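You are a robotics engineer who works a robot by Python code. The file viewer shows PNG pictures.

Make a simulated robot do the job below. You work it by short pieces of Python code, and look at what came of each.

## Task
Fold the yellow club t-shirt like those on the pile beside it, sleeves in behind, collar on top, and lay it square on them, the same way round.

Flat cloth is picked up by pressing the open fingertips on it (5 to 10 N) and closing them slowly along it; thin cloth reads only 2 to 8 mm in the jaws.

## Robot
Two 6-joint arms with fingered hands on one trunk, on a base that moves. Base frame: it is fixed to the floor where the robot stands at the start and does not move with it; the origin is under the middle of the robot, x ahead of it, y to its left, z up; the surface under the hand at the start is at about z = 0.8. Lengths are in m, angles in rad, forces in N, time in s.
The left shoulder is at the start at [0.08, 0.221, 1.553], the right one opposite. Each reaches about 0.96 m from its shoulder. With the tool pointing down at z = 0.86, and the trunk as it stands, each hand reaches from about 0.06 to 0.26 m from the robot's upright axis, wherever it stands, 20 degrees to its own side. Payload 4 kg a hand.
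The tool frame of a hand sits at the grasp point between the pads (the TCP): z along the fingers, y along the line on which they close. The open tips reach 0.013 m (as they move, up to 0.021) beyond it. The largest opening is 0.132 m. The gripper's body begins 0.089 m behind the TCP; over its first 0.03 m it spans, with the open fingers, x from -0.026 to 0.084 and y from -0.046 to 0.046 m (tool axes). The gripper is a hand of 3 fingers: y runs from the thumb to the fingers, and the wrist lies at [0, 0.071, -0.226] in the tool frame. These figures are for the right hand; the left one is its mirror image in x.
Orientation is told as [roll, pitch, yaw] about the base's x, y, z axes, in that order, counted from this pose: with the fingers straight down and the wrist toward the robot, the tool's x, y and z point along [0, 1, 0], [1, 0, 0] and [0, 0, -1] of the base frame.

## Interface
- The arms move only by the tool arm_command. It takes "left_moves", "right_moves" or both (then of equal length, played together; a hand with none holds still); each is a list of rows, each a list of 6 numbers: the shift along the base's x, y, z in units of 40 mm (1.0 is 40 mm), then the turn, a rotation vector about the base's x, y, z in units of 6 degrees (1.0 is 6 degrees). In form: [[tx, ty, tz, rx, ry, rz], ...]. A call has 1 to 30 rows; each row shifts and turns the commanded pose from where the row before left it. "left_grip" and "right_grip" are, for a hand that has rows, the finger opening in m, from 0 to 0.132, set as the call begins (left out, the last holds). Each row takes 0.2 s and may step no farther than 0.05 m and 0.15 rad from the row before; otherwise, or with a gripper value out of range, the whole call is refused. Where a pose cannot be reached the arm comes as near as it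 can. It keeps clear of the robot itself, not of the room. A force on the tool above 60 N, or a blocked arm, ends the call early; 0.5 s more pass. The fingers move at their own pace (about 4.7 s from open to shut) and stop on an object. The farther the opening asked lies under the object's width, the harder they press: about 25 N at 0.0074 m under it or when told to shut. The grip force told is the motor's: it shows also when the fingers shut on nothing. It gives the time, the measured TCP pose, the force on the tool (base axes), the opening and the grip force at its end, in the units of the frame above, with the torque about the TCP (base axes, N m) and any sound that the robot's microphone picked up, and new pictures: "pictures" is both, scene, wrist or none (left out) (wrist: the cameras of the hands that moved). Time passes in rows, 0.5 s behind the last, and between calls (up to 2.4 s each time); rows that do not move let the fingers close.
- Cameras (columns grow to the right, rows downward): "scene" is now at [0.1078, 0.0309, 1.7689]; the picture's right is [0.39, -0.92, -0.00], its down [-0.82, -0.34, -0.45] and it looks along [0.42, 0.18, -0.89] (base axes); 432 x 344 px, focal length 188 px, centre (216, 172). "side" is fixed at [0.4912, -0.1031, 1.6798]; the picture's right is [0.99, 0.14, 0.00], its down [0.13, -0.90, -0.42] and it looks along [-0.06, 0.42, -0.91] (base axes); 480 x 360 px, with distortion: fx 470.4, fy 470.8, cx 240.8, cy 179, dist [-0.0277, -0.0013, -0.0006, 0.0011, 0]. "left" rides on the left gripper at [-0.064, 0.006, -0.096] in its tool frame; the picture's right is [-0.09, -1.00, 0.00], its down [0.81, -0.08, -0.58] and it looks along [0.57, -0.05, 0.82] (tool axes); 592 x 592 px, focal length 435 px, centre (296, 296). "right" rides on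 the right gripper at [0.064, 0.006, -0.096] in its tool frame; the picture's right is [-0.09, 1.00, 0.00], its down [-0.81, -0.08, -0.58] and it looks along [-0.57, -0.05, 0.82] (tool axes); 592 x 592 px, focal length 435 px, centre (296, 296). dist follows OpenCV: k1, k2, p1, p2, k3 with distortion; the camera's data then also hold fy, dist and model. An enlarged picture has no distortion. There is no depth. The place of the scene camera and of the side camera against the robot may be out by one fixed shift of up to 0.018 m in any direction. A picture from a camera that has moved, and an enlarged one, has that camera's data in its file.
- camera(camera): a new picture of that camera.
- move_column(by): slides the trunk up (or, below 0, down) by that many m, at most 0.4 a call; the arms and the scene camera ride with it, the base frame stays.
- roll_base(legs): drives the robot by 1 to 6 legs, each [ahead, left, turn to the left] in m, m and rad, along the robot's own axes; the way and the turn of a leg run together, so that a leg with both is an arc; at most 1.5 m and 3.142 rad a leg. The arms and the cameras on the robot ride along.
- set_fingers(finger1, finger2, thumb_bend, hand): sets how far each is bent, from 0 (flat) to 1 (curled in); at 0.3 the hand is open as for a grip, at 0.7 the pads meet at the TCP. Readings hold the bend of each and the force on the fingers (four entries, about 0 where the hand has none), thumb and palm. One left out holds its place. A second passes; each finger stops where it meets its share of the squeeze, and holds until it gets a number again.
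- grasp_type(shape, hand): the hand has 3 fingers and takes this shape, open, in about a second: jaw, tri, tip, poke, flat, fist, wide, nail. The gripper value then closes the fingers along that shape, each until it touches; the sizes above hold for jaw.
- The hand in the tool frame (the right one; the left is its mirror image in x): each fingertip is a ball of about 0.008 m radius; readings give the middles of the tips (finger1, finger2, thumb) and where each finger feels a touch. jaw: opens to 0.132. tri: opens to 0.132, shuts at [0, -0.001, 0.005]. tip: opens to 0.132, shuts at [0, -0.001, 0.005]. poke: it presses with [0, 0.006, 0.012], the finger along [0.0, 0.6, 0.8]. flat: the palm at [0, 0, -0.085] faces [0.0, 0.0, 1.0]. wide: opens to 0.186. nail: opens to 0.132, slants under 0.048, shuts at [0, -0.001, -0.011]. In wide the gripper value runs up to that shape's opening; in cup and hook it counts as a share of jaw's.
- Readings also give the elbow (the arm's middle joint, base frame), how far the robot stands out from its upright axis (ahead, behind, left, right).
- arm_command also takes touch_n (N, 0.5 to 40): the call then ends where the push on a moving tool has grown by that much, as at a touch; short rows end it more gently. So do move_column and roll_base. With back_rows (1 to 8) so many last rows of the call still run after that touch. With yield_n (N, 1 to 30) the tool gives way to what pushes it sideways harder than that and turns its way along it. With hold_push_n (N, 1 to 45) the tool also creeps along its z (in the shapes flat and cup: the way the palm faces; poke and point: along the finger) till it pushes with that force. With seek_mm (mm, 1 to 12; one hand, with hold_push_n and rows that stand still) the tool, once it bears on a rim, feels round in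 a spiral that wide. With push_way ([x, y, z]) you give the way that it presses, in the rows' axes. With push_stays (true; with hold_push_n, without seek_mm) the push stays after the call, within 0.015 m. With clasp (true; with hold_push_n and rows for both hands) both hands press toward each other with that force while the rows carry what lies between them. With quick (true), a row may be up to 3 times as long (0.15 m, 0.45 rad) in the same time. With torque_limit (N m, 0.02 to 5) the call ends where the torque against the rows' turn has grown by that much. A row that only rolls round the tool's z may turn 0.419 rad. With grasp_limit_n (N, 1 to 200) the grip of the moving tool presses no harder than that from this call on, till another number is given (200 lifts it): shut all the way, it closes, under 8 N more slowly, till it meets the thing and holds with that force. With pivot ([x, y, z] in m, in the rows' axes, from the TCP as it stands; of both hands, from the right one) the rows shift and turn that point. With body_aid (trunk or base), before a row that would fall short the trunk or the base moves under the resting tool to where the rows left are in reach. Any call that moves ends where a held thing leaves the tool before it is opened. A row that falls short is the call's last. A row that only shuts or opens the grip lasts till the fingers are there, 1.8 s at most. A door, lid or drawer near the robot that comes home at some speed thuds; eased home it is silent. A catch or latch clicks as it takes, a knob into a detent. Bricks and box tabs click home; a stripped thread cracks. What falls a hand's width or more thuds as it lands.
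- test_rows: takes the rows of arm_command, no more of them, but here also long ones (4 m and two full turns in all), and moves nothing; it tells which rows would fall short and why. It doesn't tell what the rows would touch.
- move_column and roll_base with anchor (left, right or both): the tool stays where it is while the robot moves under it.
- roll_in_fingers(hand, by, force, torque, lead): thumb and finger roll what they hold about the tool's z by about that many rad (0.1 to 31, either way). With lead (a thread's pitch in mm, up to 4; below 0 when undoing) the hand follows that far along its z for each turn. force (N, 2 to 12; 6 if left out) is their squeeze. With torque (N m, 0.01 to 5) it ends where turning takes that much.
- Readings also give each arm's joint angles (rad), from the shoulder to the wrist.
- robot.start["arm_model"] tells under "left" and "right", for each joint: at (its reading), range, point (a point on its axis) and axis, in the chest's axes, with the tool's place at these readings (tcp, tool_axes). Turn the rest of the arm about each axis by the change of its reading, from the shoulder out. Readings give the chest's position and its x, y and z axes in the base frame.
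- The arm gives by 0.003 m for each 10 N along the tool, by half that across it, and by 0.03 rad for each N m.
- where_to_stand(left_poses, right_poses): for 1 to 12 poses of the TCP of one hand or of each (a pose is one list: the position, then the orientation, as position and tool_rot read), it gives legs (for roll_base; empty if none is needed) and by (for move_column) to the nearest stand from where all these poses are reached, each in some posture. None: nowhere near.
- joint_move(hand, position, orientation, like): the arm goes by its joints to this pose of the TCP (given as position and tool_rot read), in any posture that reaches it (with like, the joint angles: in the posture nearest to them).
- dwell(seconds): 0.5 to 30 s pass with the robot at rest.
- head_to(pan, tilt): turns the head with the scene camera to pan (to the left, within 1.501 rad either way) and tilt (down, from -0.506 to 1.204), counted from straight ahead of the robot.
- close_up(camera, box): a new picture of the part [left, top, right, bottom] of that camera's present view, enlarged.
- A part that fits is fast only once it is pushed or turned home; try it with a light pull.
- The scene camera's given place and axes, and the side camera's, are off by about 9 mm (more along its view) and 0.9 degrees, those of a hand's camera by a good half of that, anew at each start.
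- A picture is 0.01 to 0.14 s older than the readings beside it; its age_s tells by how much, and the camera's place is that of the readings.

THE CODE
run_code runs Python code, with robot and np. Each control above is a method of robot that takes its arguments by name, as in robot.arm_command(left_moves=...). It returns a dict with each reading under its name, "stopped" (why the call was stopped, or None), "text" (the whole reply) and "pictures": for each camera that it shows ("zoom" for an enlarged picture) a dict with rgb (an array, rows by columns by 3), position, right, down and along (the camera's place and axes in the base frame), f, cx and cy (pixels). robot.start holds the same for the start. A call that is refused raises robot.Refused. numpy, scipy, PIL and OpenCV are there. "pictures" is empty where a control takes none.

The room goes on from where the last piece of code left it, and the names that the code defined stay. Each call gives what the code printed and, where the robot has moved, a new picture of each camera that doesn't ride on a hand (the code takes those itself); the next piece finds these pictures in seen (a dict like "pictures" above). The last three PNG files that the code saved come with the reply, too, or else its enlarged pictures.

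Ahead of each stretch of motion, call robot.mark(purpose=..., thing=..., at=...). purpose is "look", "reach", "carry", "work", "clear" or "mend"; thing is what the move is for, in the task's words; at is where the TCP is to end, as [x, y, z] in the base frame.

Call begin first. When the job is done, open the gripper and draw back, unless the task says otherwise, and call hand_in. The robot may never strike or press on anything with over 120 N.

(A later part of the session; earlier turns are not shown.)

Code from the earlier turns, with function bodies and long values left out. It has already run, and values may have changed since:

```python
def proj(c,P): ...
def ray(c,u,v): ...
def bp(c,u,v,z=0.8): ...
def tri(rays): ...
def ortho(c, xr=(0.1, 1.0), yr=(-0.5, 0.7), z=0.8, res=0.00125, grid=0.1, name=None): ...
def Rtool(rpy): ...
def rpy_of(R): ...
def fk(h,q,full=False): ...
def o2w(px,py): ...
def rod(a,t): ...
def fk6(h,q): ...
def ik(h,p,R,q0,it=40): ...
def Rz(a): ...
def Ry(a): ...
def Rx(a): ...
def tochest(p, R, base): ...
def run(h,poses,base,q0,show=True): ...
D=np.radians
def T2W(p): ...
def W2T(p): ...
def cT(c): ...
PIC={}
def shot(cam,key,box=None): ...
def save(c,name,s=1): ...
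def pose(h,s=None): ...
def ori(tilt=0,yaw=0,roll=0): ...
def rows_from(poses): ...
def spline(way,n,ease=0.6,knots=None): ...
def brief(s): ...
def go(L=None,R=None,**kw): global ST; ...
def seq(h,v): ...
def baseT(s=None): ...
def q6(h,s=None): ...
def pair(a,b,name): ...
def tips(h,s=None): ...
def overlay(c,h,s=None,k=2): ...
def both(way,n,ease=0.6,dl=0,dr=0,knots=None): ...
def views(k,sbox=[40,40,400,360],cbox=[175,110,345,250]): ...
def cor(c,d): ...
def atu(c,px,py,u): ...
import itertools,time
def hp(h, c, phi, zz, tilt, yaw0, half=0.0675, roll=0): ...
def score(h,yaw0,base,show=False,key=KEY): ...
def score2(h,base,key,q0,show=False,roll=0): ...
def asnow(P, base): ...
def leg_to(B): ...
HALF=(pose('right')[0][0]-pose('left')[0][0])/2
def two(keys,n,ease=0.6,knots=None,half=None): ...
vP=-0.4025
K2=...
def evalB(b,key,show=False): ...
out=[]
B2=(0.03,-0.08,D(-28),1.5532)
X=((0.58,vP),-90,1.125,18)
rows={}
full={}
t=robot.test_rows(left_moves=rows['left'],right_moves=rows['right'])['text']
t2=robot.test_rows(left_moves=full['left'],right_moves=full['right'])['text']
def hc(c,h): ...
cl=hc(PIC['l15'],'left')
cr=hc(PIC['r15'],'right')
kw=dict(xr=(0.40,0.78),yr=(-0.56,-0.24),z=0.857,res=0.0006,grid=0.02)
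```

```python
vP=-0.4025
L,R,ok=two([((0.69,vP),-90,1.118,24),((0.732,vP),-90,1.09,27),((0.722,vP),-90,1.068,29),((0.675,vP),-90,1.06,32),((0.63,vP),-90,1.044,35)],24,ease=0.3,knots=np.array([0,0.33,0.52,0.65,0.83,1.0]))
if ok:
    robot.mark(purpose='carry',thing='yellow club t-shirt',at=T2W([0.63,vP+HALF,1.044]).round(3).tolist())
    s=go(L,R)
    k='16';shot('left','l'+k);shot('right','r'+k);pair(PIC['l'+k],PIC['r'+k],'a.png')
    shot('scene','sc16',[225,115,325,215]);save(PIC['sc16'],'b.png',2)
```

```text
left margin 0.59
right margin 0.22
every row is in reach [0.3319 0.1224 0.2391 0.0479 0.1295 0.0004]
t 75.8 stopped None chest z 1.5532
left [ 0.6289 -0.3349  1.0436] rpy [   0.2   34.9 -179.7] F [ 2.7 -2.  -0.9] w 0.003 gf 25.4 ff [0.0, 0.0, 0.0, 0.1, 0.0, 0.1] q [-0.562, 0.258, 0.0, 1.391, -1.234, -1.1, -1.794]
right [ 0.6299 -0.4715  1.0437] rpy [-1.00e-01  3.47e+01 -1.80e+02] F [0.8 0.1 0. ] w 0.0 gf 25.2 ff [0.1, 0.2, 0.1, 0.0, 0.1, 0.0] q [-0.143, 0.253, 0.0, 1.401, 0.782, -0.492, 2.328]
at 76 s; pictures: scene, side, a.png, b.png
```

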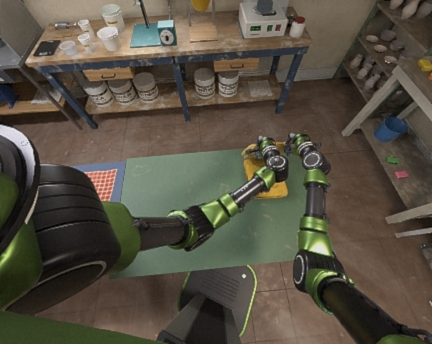

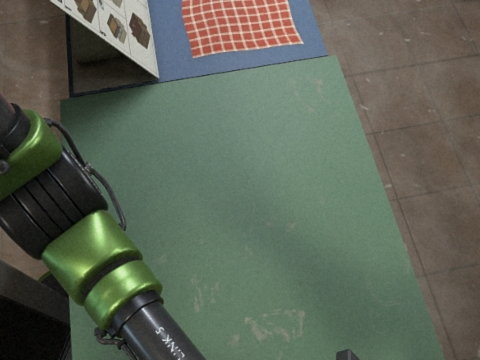

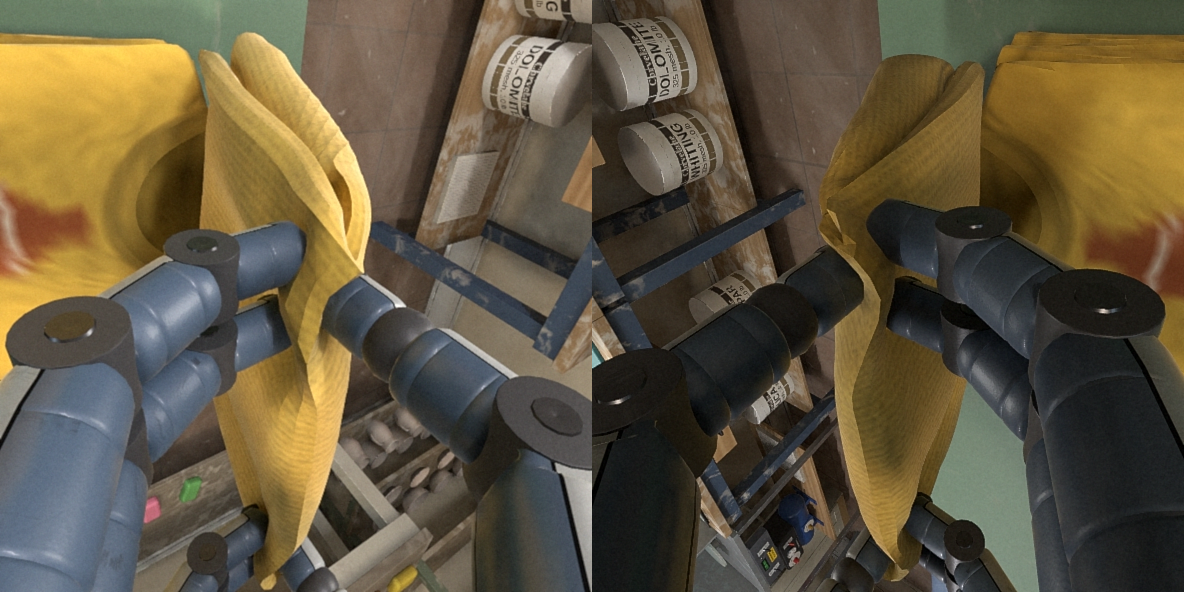

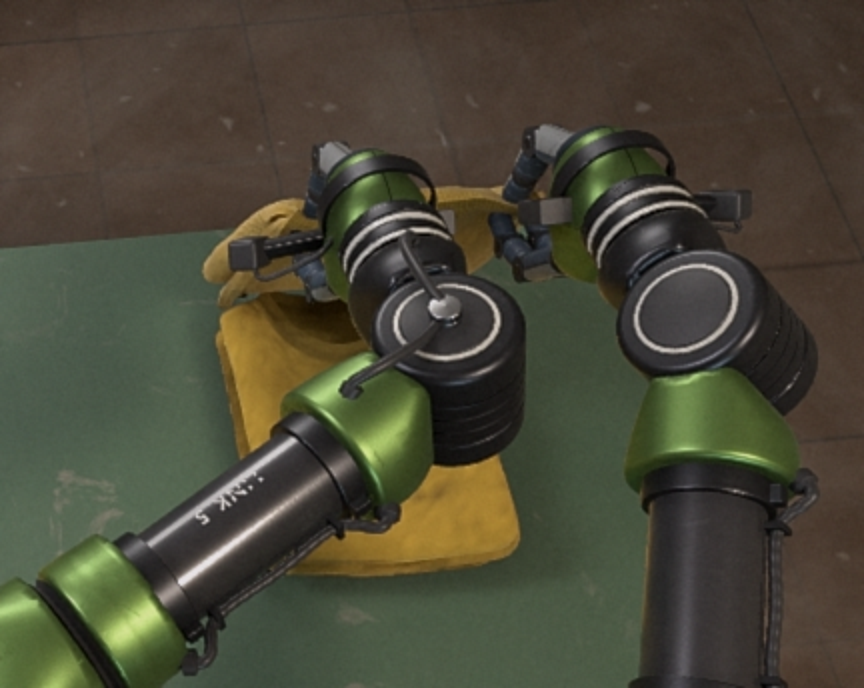

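```python
L,R,ok=two([((0.585,vP),-90,1.018,39),((0.54,vP),-90,0.978,44),((0.503,vP),-90,0.932,49),((0.473,vP),-90,0.892,52)],18,ease=0.5)
if ok:
    robot.mark(purpose='carry',thing='yellow club t-shirt',at=T2W([0.473,vP+HALF,0.892]).round(3).tolist())
    s=go(L,R)
    k='17';shot('left','l'+k);shot('right','r'+k);pair(PIC['l'+k],PIC['r'+k],'a.png')
    shot('scene','sc17',[230,130,310,210]);save(PIC['sc17'],'b.png',2)
```

```text
left margin 0.48
right margin 0.59
every row is in reach [0.2648 0.0979 0.2941 0.0758 0.2048 0.007 ]
t 80.1 stopped None chest z 1.5532
left [ 0.473  -0.3343  0.8925] rpy [-1.000e-01  5.200e+01  1.799e+02] F [ 3.5 -2.5 -0.4] w 0.0026 gf 24.6 ff [0.0, 0.0, 0.1, 0.1, 0.1, 0.0] q [-0.967, 0.374, 0.0, 0.529, -1.669, -1.506, -0.897]
right [ 0.4727 -0.4714  0.8922] rpy [  0.   52.3 179.6] F [ 0.9  0.  -0.4] w 0.0 gf 25.4 ff [0.1, 0.0, 0.0, 0.0, 0.1, 0.0] q [0.072, -0.04, 0.0, 1.096, 2.279, -0.771, 0.721]
at 80 s; pictures: scene, side, a.png, b.png
```

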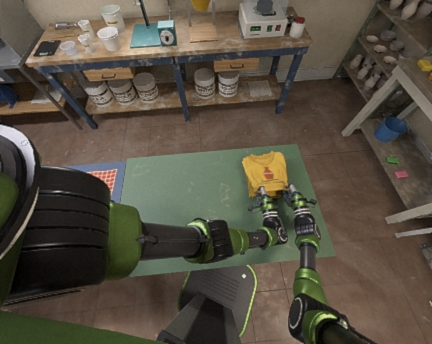

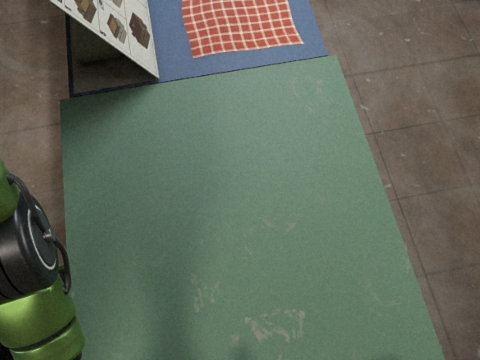

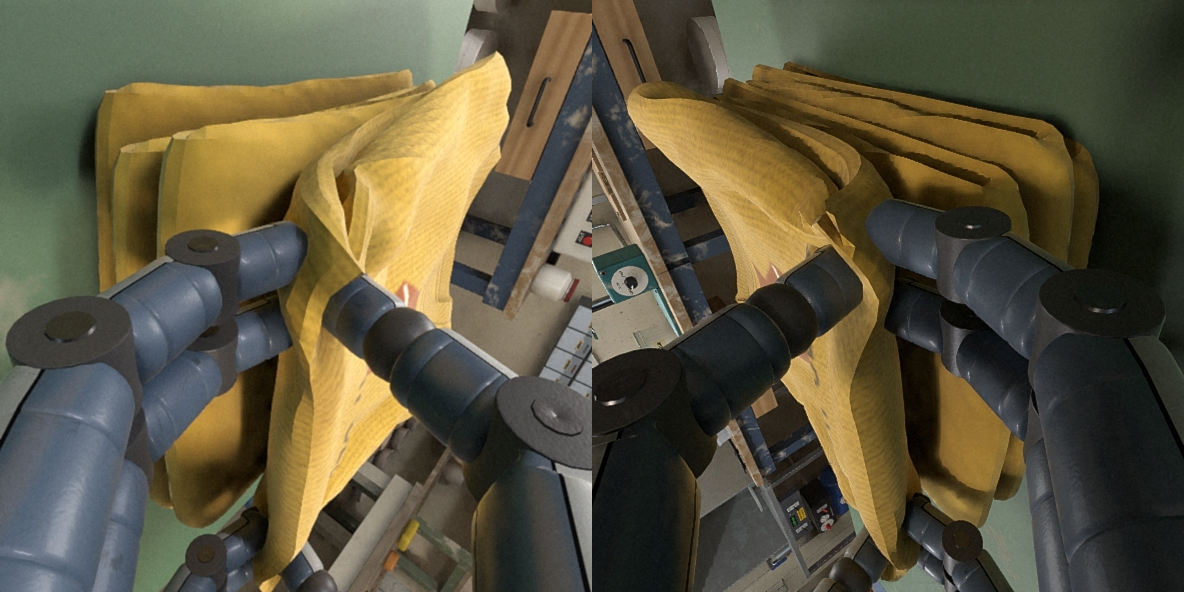

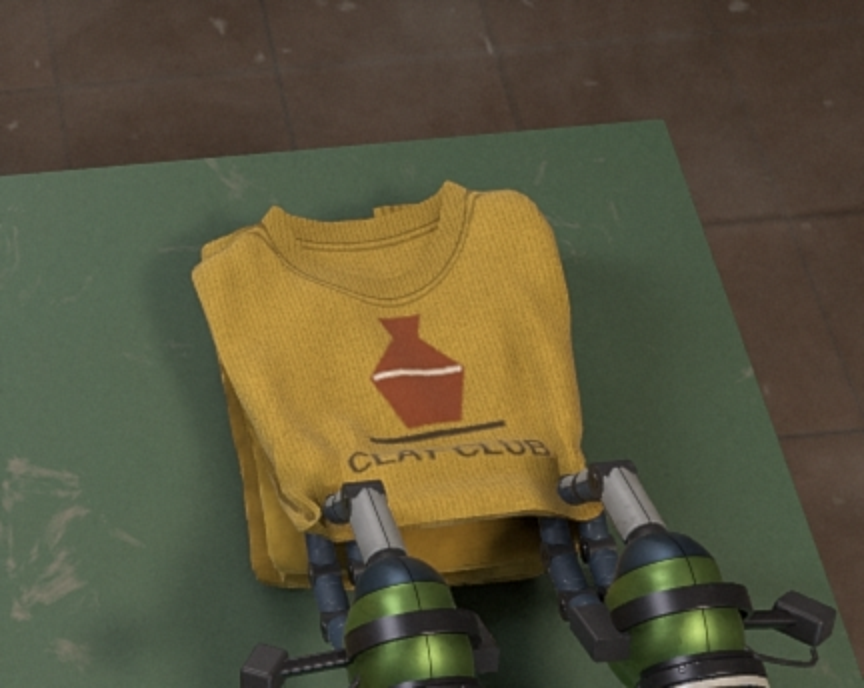

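```python
c=PIC['sc17']
tl=tips('left')[2];tr=tips('right')[2]
for p,(a,b) in((tl,(335,508)),(tr,(573,488))): print(p.round(3),(p-bp(c,a/2,b/2,p[2])).round(4))
print('pile corner by scene',bp(PIC['sc16'],520/2,545/2,0.85),bp(PIC['sc16'],400/2,568/2,0.85))
cl=hc(PIC['l17'],'left');cr=hc(PIC['r17'],'right')
dS2=np.mean([p-bp(c,a/2,b/2,p[2]) for p,(a,b) in((tl,(335,508)),(tr,(573,488)))],0);print(dS2)
c2=cor(c,dS2)
print('left shoulder',tri([ray(c2,192/2,272/2),ray(cl,500,53)]))
print('left collar tip',tri([ray(c2,275/2,206/2),ray(cl,499,158)]))
print('right shoulder',tri([ray(c2,528/2,197/2),ray(cr,630-592,95)]))
print('vase white left',tri([ray(c2,373/2,378/2),ray(cl,405,286)]))
kw=dict(xr=(0.40,0.78),yr=(-0.56,-0.24),res=0.0006,grid=0.02)
pair(ortho(cor(PIC['sc16'],dS2),z=0.853,**kw),ortho(c2,z=0.89,**kw),'a.png')
```

```text
[ 0.483 -0.334  0.902] [ 0.0224  0.0081 -0.    ]
[ 0.483 -0.471  0.898] [ 0.0211  0.0129 -0.    ]
pile corner by scene [ 0.43827179 -0.50120435  0.85      ] [ 0.42912344 -0.40715557  0.85      ]
[ 2.17521191e-02  1.04777758e-02 -1.11022302e-16]
left shoulder (array([ 0.66209856, -0.28301599,  0.87399519]), [0.002071040365742788, 0.0020710403657428463])
left collar tip (array([ 0.69981193, -0.34217856,  0.8837391 ]), [0.0019804046216525075, 0.001980404621652503])
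right shoulder (array([ 0.68195532, -0.50043263,  0.90126016]), [0.0033693335579254554, 0.003369333557925403])
vase white left (array([ 0.56720223, -0.37612306,  0.89105639]), [0.0014504625011736575, 0.0014504625011738175])
at 80 s; pictures: a.png
```

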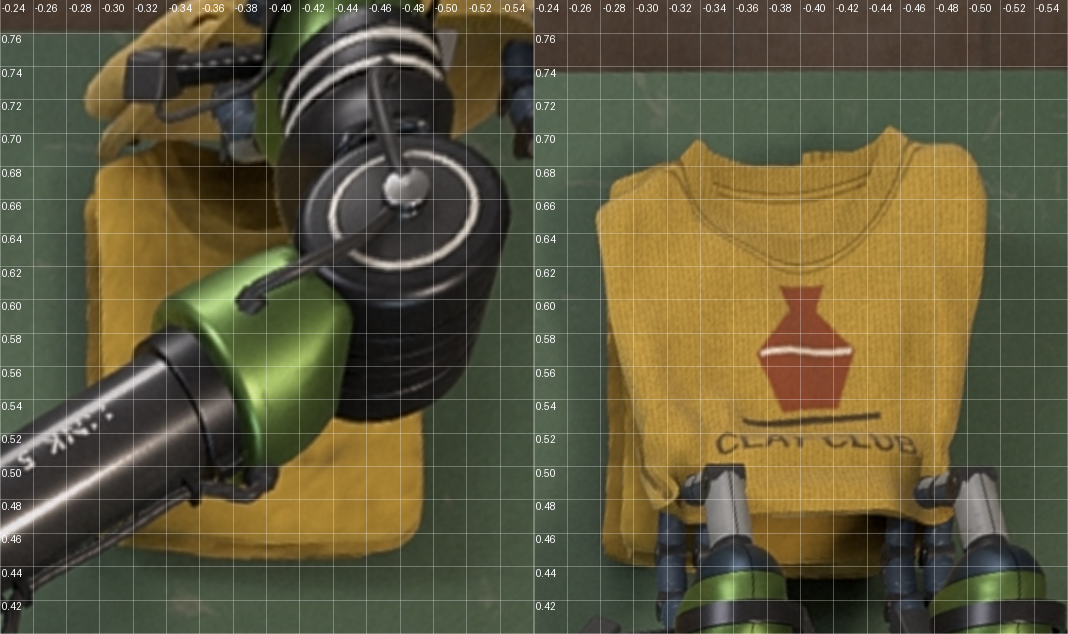

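```python
rows={}
for h in('left','right'):
    p0,Ra=pose(h);p1=p0+[-0.003,0,0.003]
    rows[h]=rows_from(spline([(p0,Ra),(p1,Ra)],8,ease=0)+spline([(p1,Ra),(p0+[-0.035,0,0.013],Ra),(p0+[-0.065,0,0.04],Ra)],9)[1:])
t=robot.test_rows(left_moves=rows['left'],right_moves=rows['right'])['text'];print(t.split('\n')[0])
if 'short' not in t:
    robot.mark(purpose='clear',thing='yellow club t-shirt',at=T2W(pose('left')[0]+[-0.065,0,0.04]).round(3).tolist())
    s=go(rows['left'],rows['right'],left_grip=0.045,right_grip=0.045)
    k='18';shot('left','l'+k);shot('right','r'+k);pair(PIC['l'+k],PIC['r'+k],'a.png')
    shot('scene','sc18',[230,135,305,210]);save(PIC['sc18'],'b.png',2)
    ortho(cor(PIC['sc18'],dS2),z=0.88,name='c.png',**kw)
```

```text
every row is in reach
t 84.6 stopped None chest z 1.5532
left [ 0.4077 -0.334   0.9326] rpy [ -0.2  52.  179.8] F [ 3.3 -2.8 -1. ] w 0.0459 gf 0.1 ff [0.1, 0.0, 0.0, 0.0, 0.1, 0.0] q [-1.122, 0.229, 0.0, 0.902, -1.583, -1.625, -1.133]
right [ 0.4069 -0.4703  0.9326] rpy [-1.000e-01  5.220e+01  1.796e+02] F [ 1.2  0.4 -1. ] w 0.0462 gf 0.1 ff [0.1, 0.0, 0.0, 0.0, 0.0, 0.1] q [0.209, -0.244, 0.0, 1.428, 2.042, -0.803, 0.97]
at 85 s; pictures: scene, side, a.png, b.png, c.png
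```

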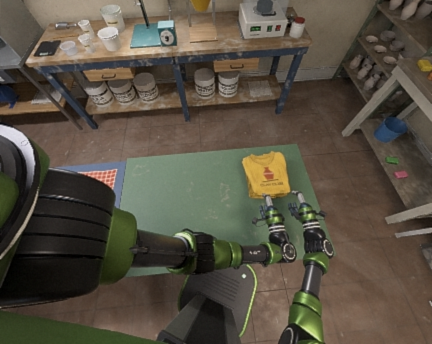

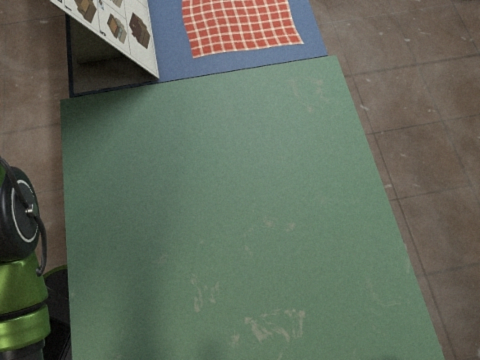

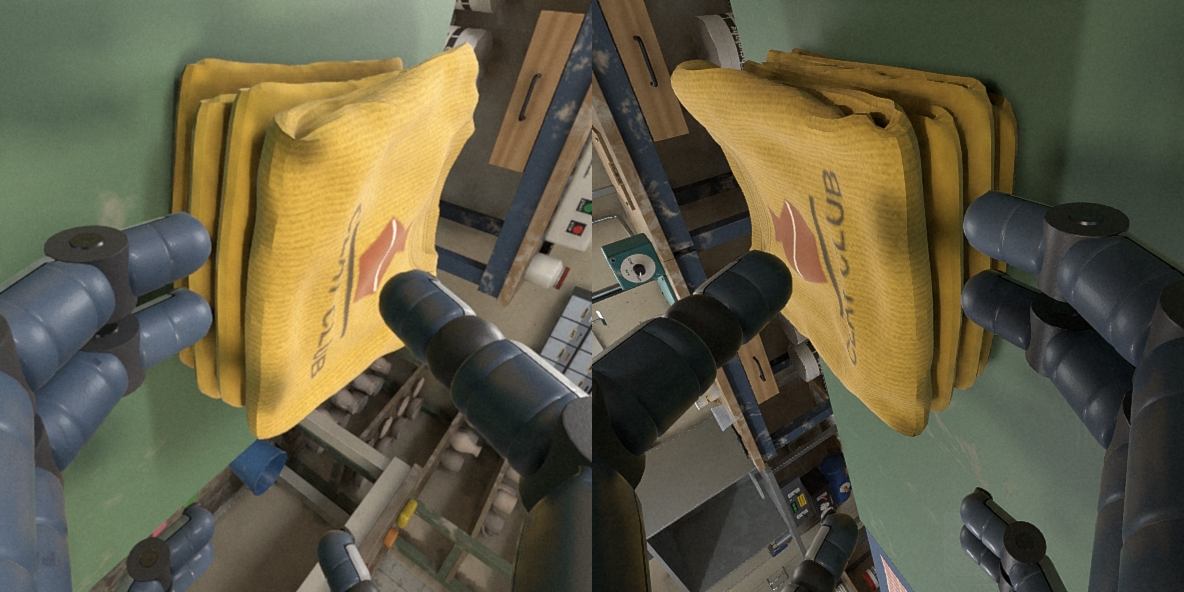

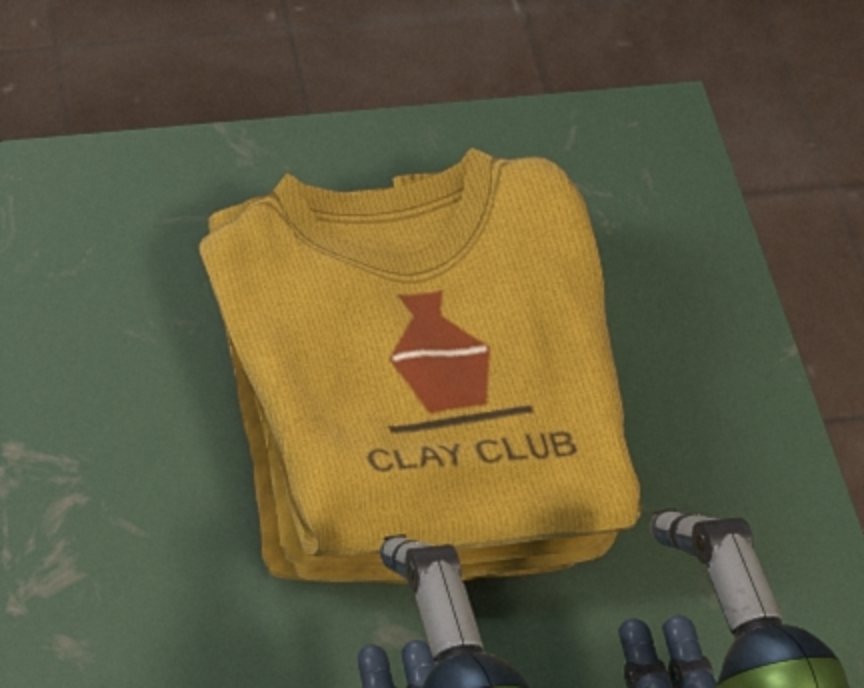

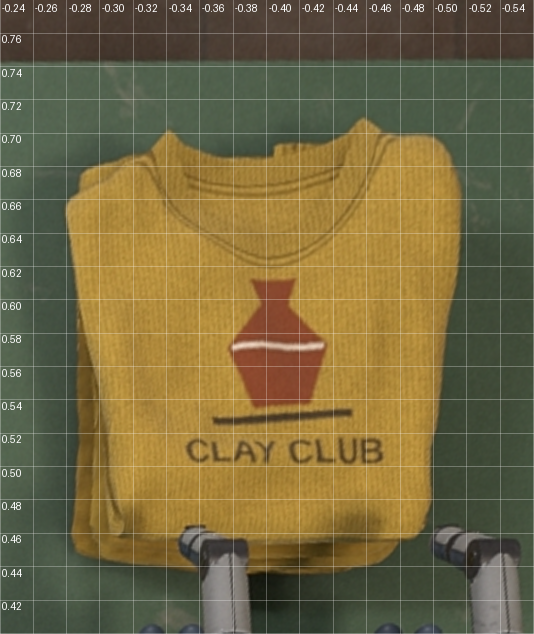

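```python
cl=hc(PIC['l18'],'left');cr=hc(PIC['r18'],'right');c2=cor(PIC['sc18'],dS2)
def T3(nm,sc=None,l=None,r=None):
    rs=[]
    if sc:rs.append(ray(c2,sc[0]/2,sc[1]/2))
    if l:rs.append(ray(cl,*l))
    if r:rs.append(ray(cr,r[0]-592,r[1]))
    p,e=tri(rs);print(nm,p.round(3),np.round(e,4))
T3('left shoulder',(200,243),(470,44));T3('left collar tip',(289,174),(473,132));T3('right shoulder',(555,163),None,(674,70))
T3('stripe L',(393,358),(393,218),(806,281));T3('stripe R',(487,348),(375,290),(785,203))
T3('bar L',(390,429),(360,204),(836,310));T3('bar R',(531,409),(344,335),(811,196))
T3('near-left corner',(316,554),(276,120),(915,434));T3('near-right corner',(636,522),(262,438),(893,110))
shot('left','t',[170,20,490,260]);save(PIC['t'],'a.png',1.6)
shot('right','t2',[60,20,440,260]);save(PIC['t2'],'b.png',1.6)
shot('scene','t3',[236,144,296,200]);save(PIC['t3'],'c.png',2.4)
```

```text
left shoulder [ 0.662 -0.284  0.875] [0.0025 0.0025]
left collar tip [ 0.699 -0.343  0.885] [0.0025 0.0025]
right shoulder [ 0.685 -0.501  0.898] [0.0039 0.0039]
stripe L [ 0.568 -0.377  0.889] [0.0013 0.0008 0.0007]
stripe R [ 0.57  -0.433  0.889] [0.002  0.0004 0.0018]
bar L [ 0.533 -0.366  0.884] [0.0058 0.0049 0.0056]
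bar R [ 0.53  -0.448  0.89 ] [0.0023 0.001  0.0017]
near-left corner [ 0.46  -0.31   0.883] [0.003  0.0034 0.0047]
near-right corner [ 0.462 -0.495  0.881] [0.0048 0.0017 0.0036]
at 85 s; pictures: a.png, b.png, c.png
```

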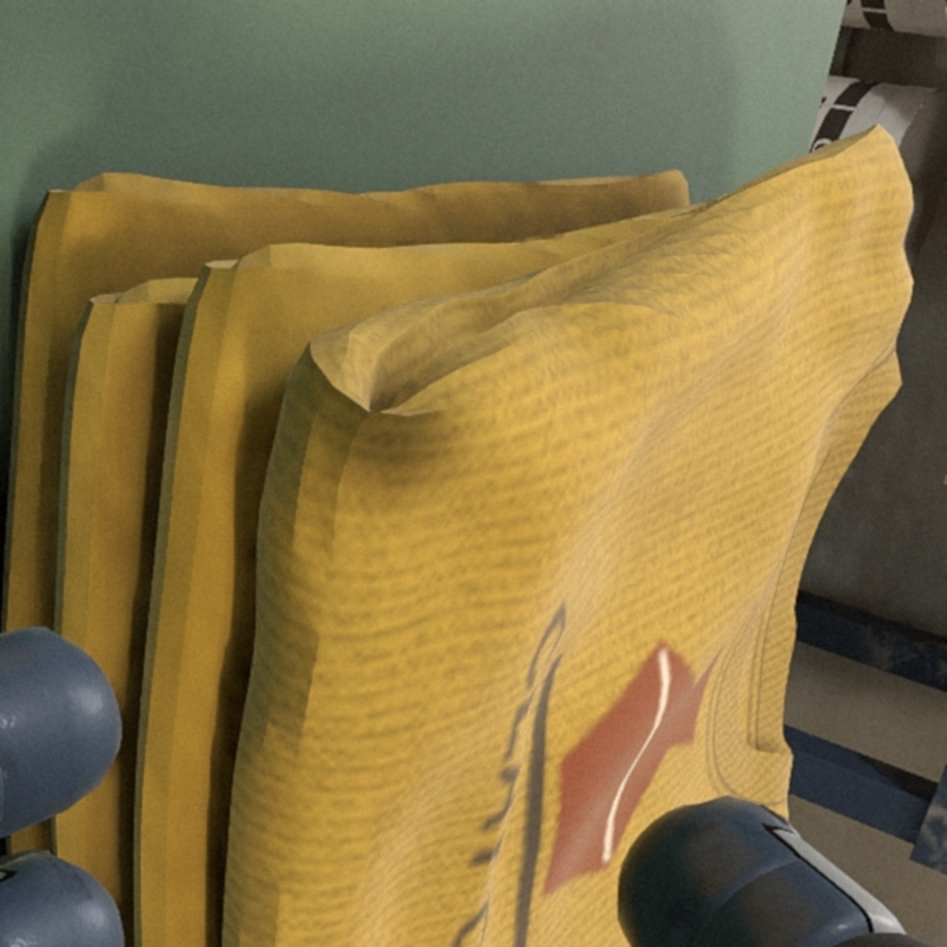

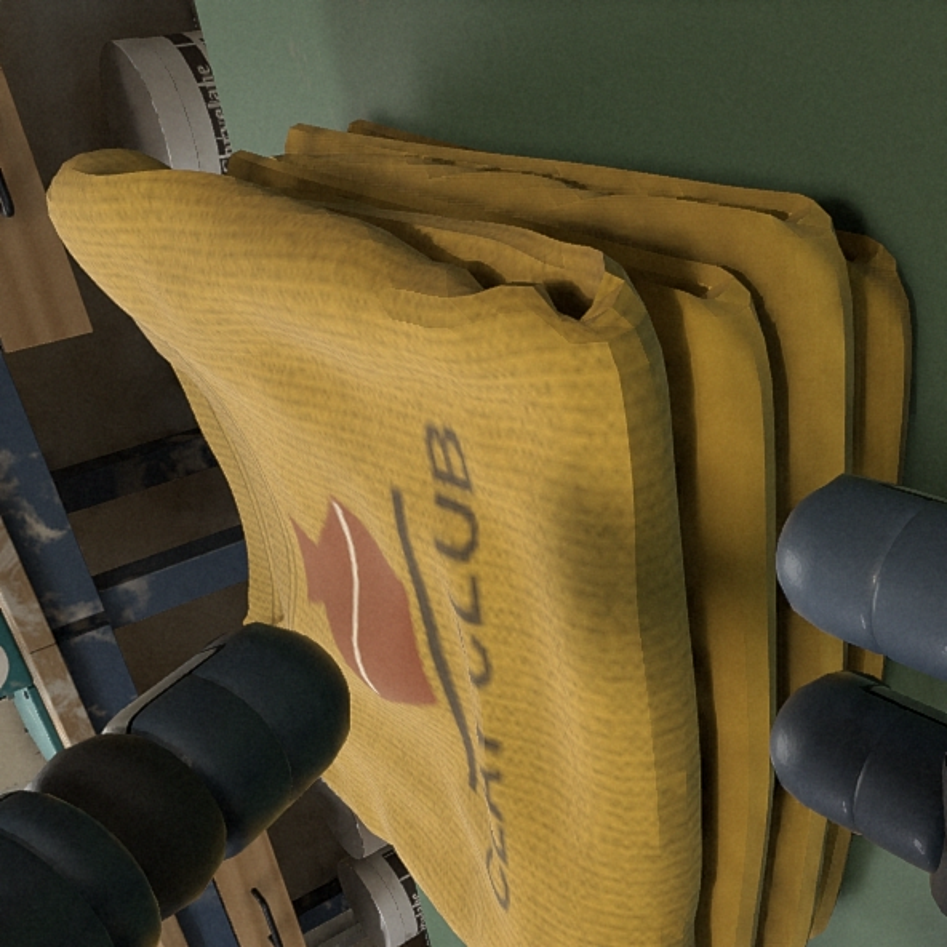

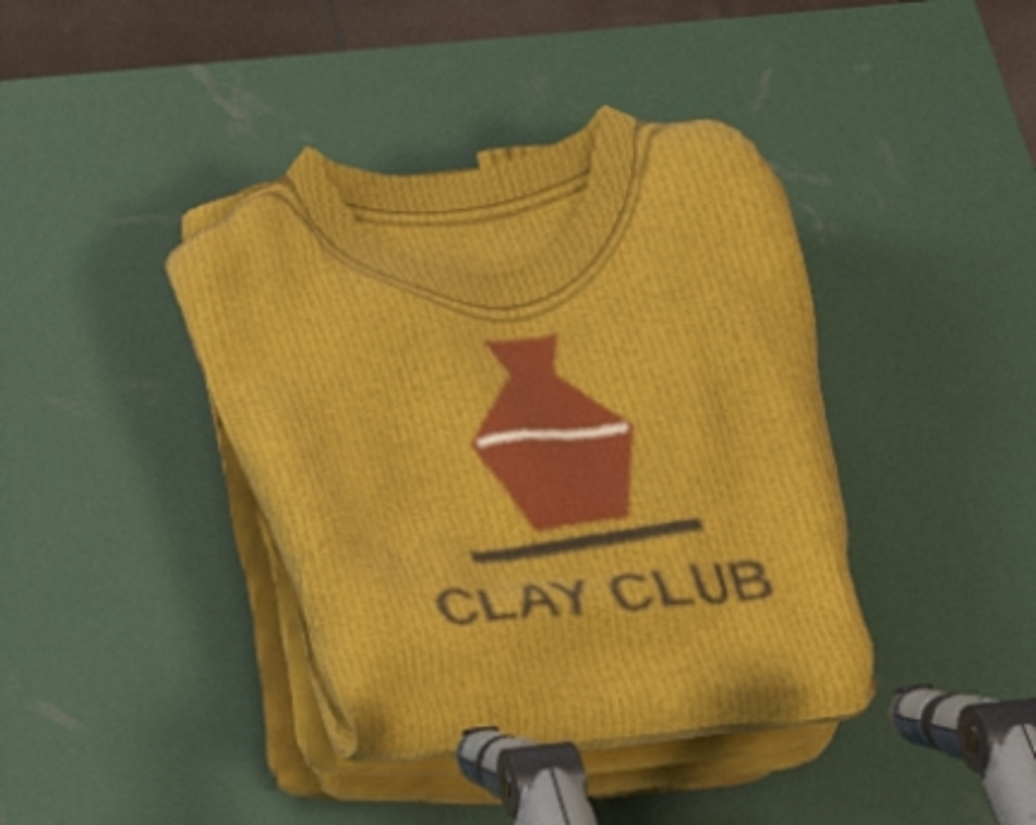

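```python
rows={}
for h,dv in(('left',0.06),('right',0.0)):
    p0,Ra=pose(h)
    rows[h]=rows_from(spline([(p0,Ra),(p0+[-0.05,dv,0.09],Ry(D(10))@Ra)],14))
t=robot.test_rows(left_moves=rows['left'],right_moves=rows['right'])['text'];print(t)
if 'short' not in t:
    robot.mark(purpose='clear',thing='yellow club t-shirt',at=T2W(pose('left')[0]+[-0.05,0.06,0.09]).round(3).tolist())
    s=go(rows['left'],rows['right'],left_grip=0.132,right_grip=0.132)
    k='19';shot('left','l'+k);shot('right','r'+k);pair(PIC['l'+k],PIC['r'+k],'a.png')
    shot('scene','sc19',[230,135,305,210]);save(PIC['sc19'],'b.png',2)
```

```text
every row is in reach
left fingertips at the last pose, as now bent (base frame): [[0.408, -0.128, 0.998], [0.416, -0.15, 0.998], [0.455, -0.123, 1.04]]
right fingertips at the last pose, as now bent (base frame): [[0.484, -0.335, 0.998], [0.477, -0.313, 0.998], [0.523, -0.308, 1.041]]
t 88.0 stopped None chest z 1.5532
left [ 0.3572 -0.2737  1.0223] rpy [ -0.4  42.3 179.4] F [ 2.7 -2.5 -0.8] w 0.1313 gf 0.1 ff [0.0, 0.0, 0.1, 0.0, 0.1, 0.0] q [-1.223, -0.061, 0.0, 1.641, -1.438, -1.71, -1.566]
right [ 0.357  -0.4705  1.0226] rpy [ -0.2  42.5 179.5] F [ 0.1  0.2 -0.6] w 0.1317 gf 0.1 ff [0.0, 0.0, 0.1, 0.0, 0.0, 0.0] q [0.305, -0.412, 0.0, 1.939, 1.431, -0.794, 1.641]
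at 88 s; pictures: scene, side, a.png, b.png
```

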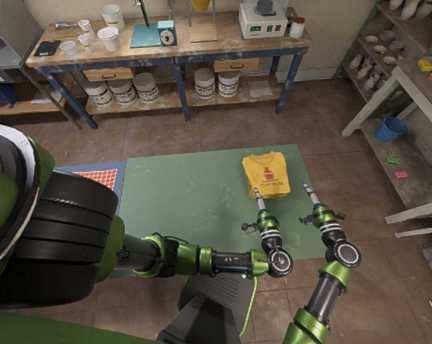

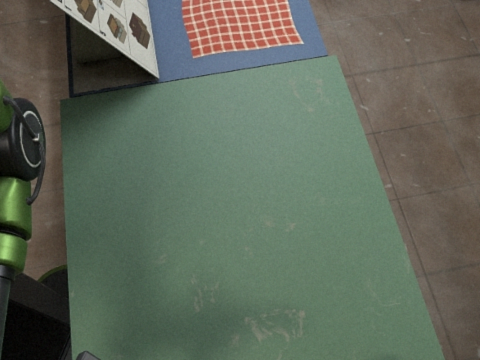

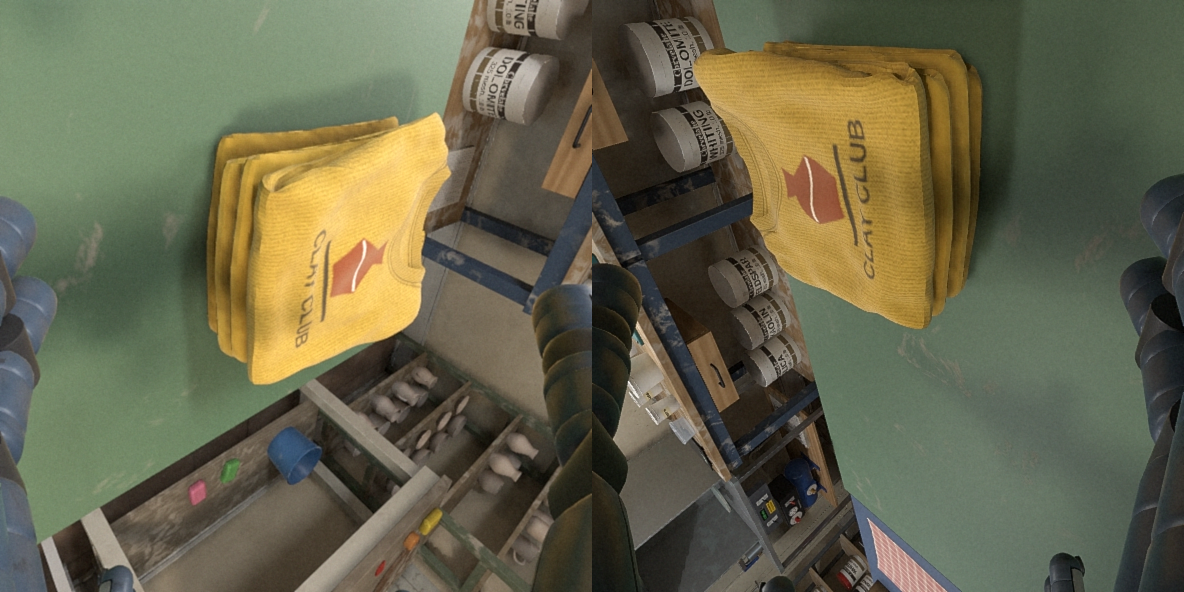

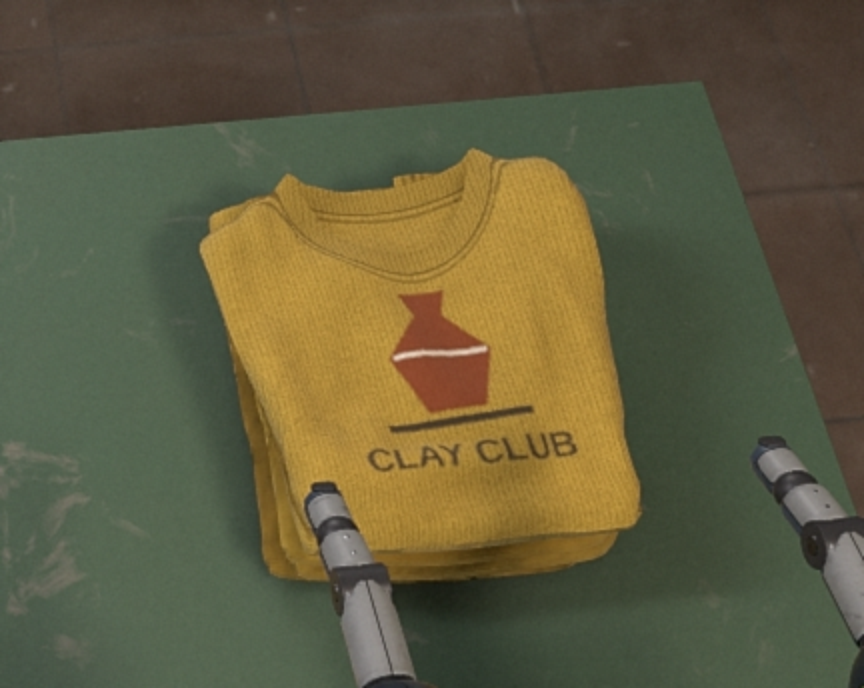

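Request:
hand_in()

```text
Handed in.
```

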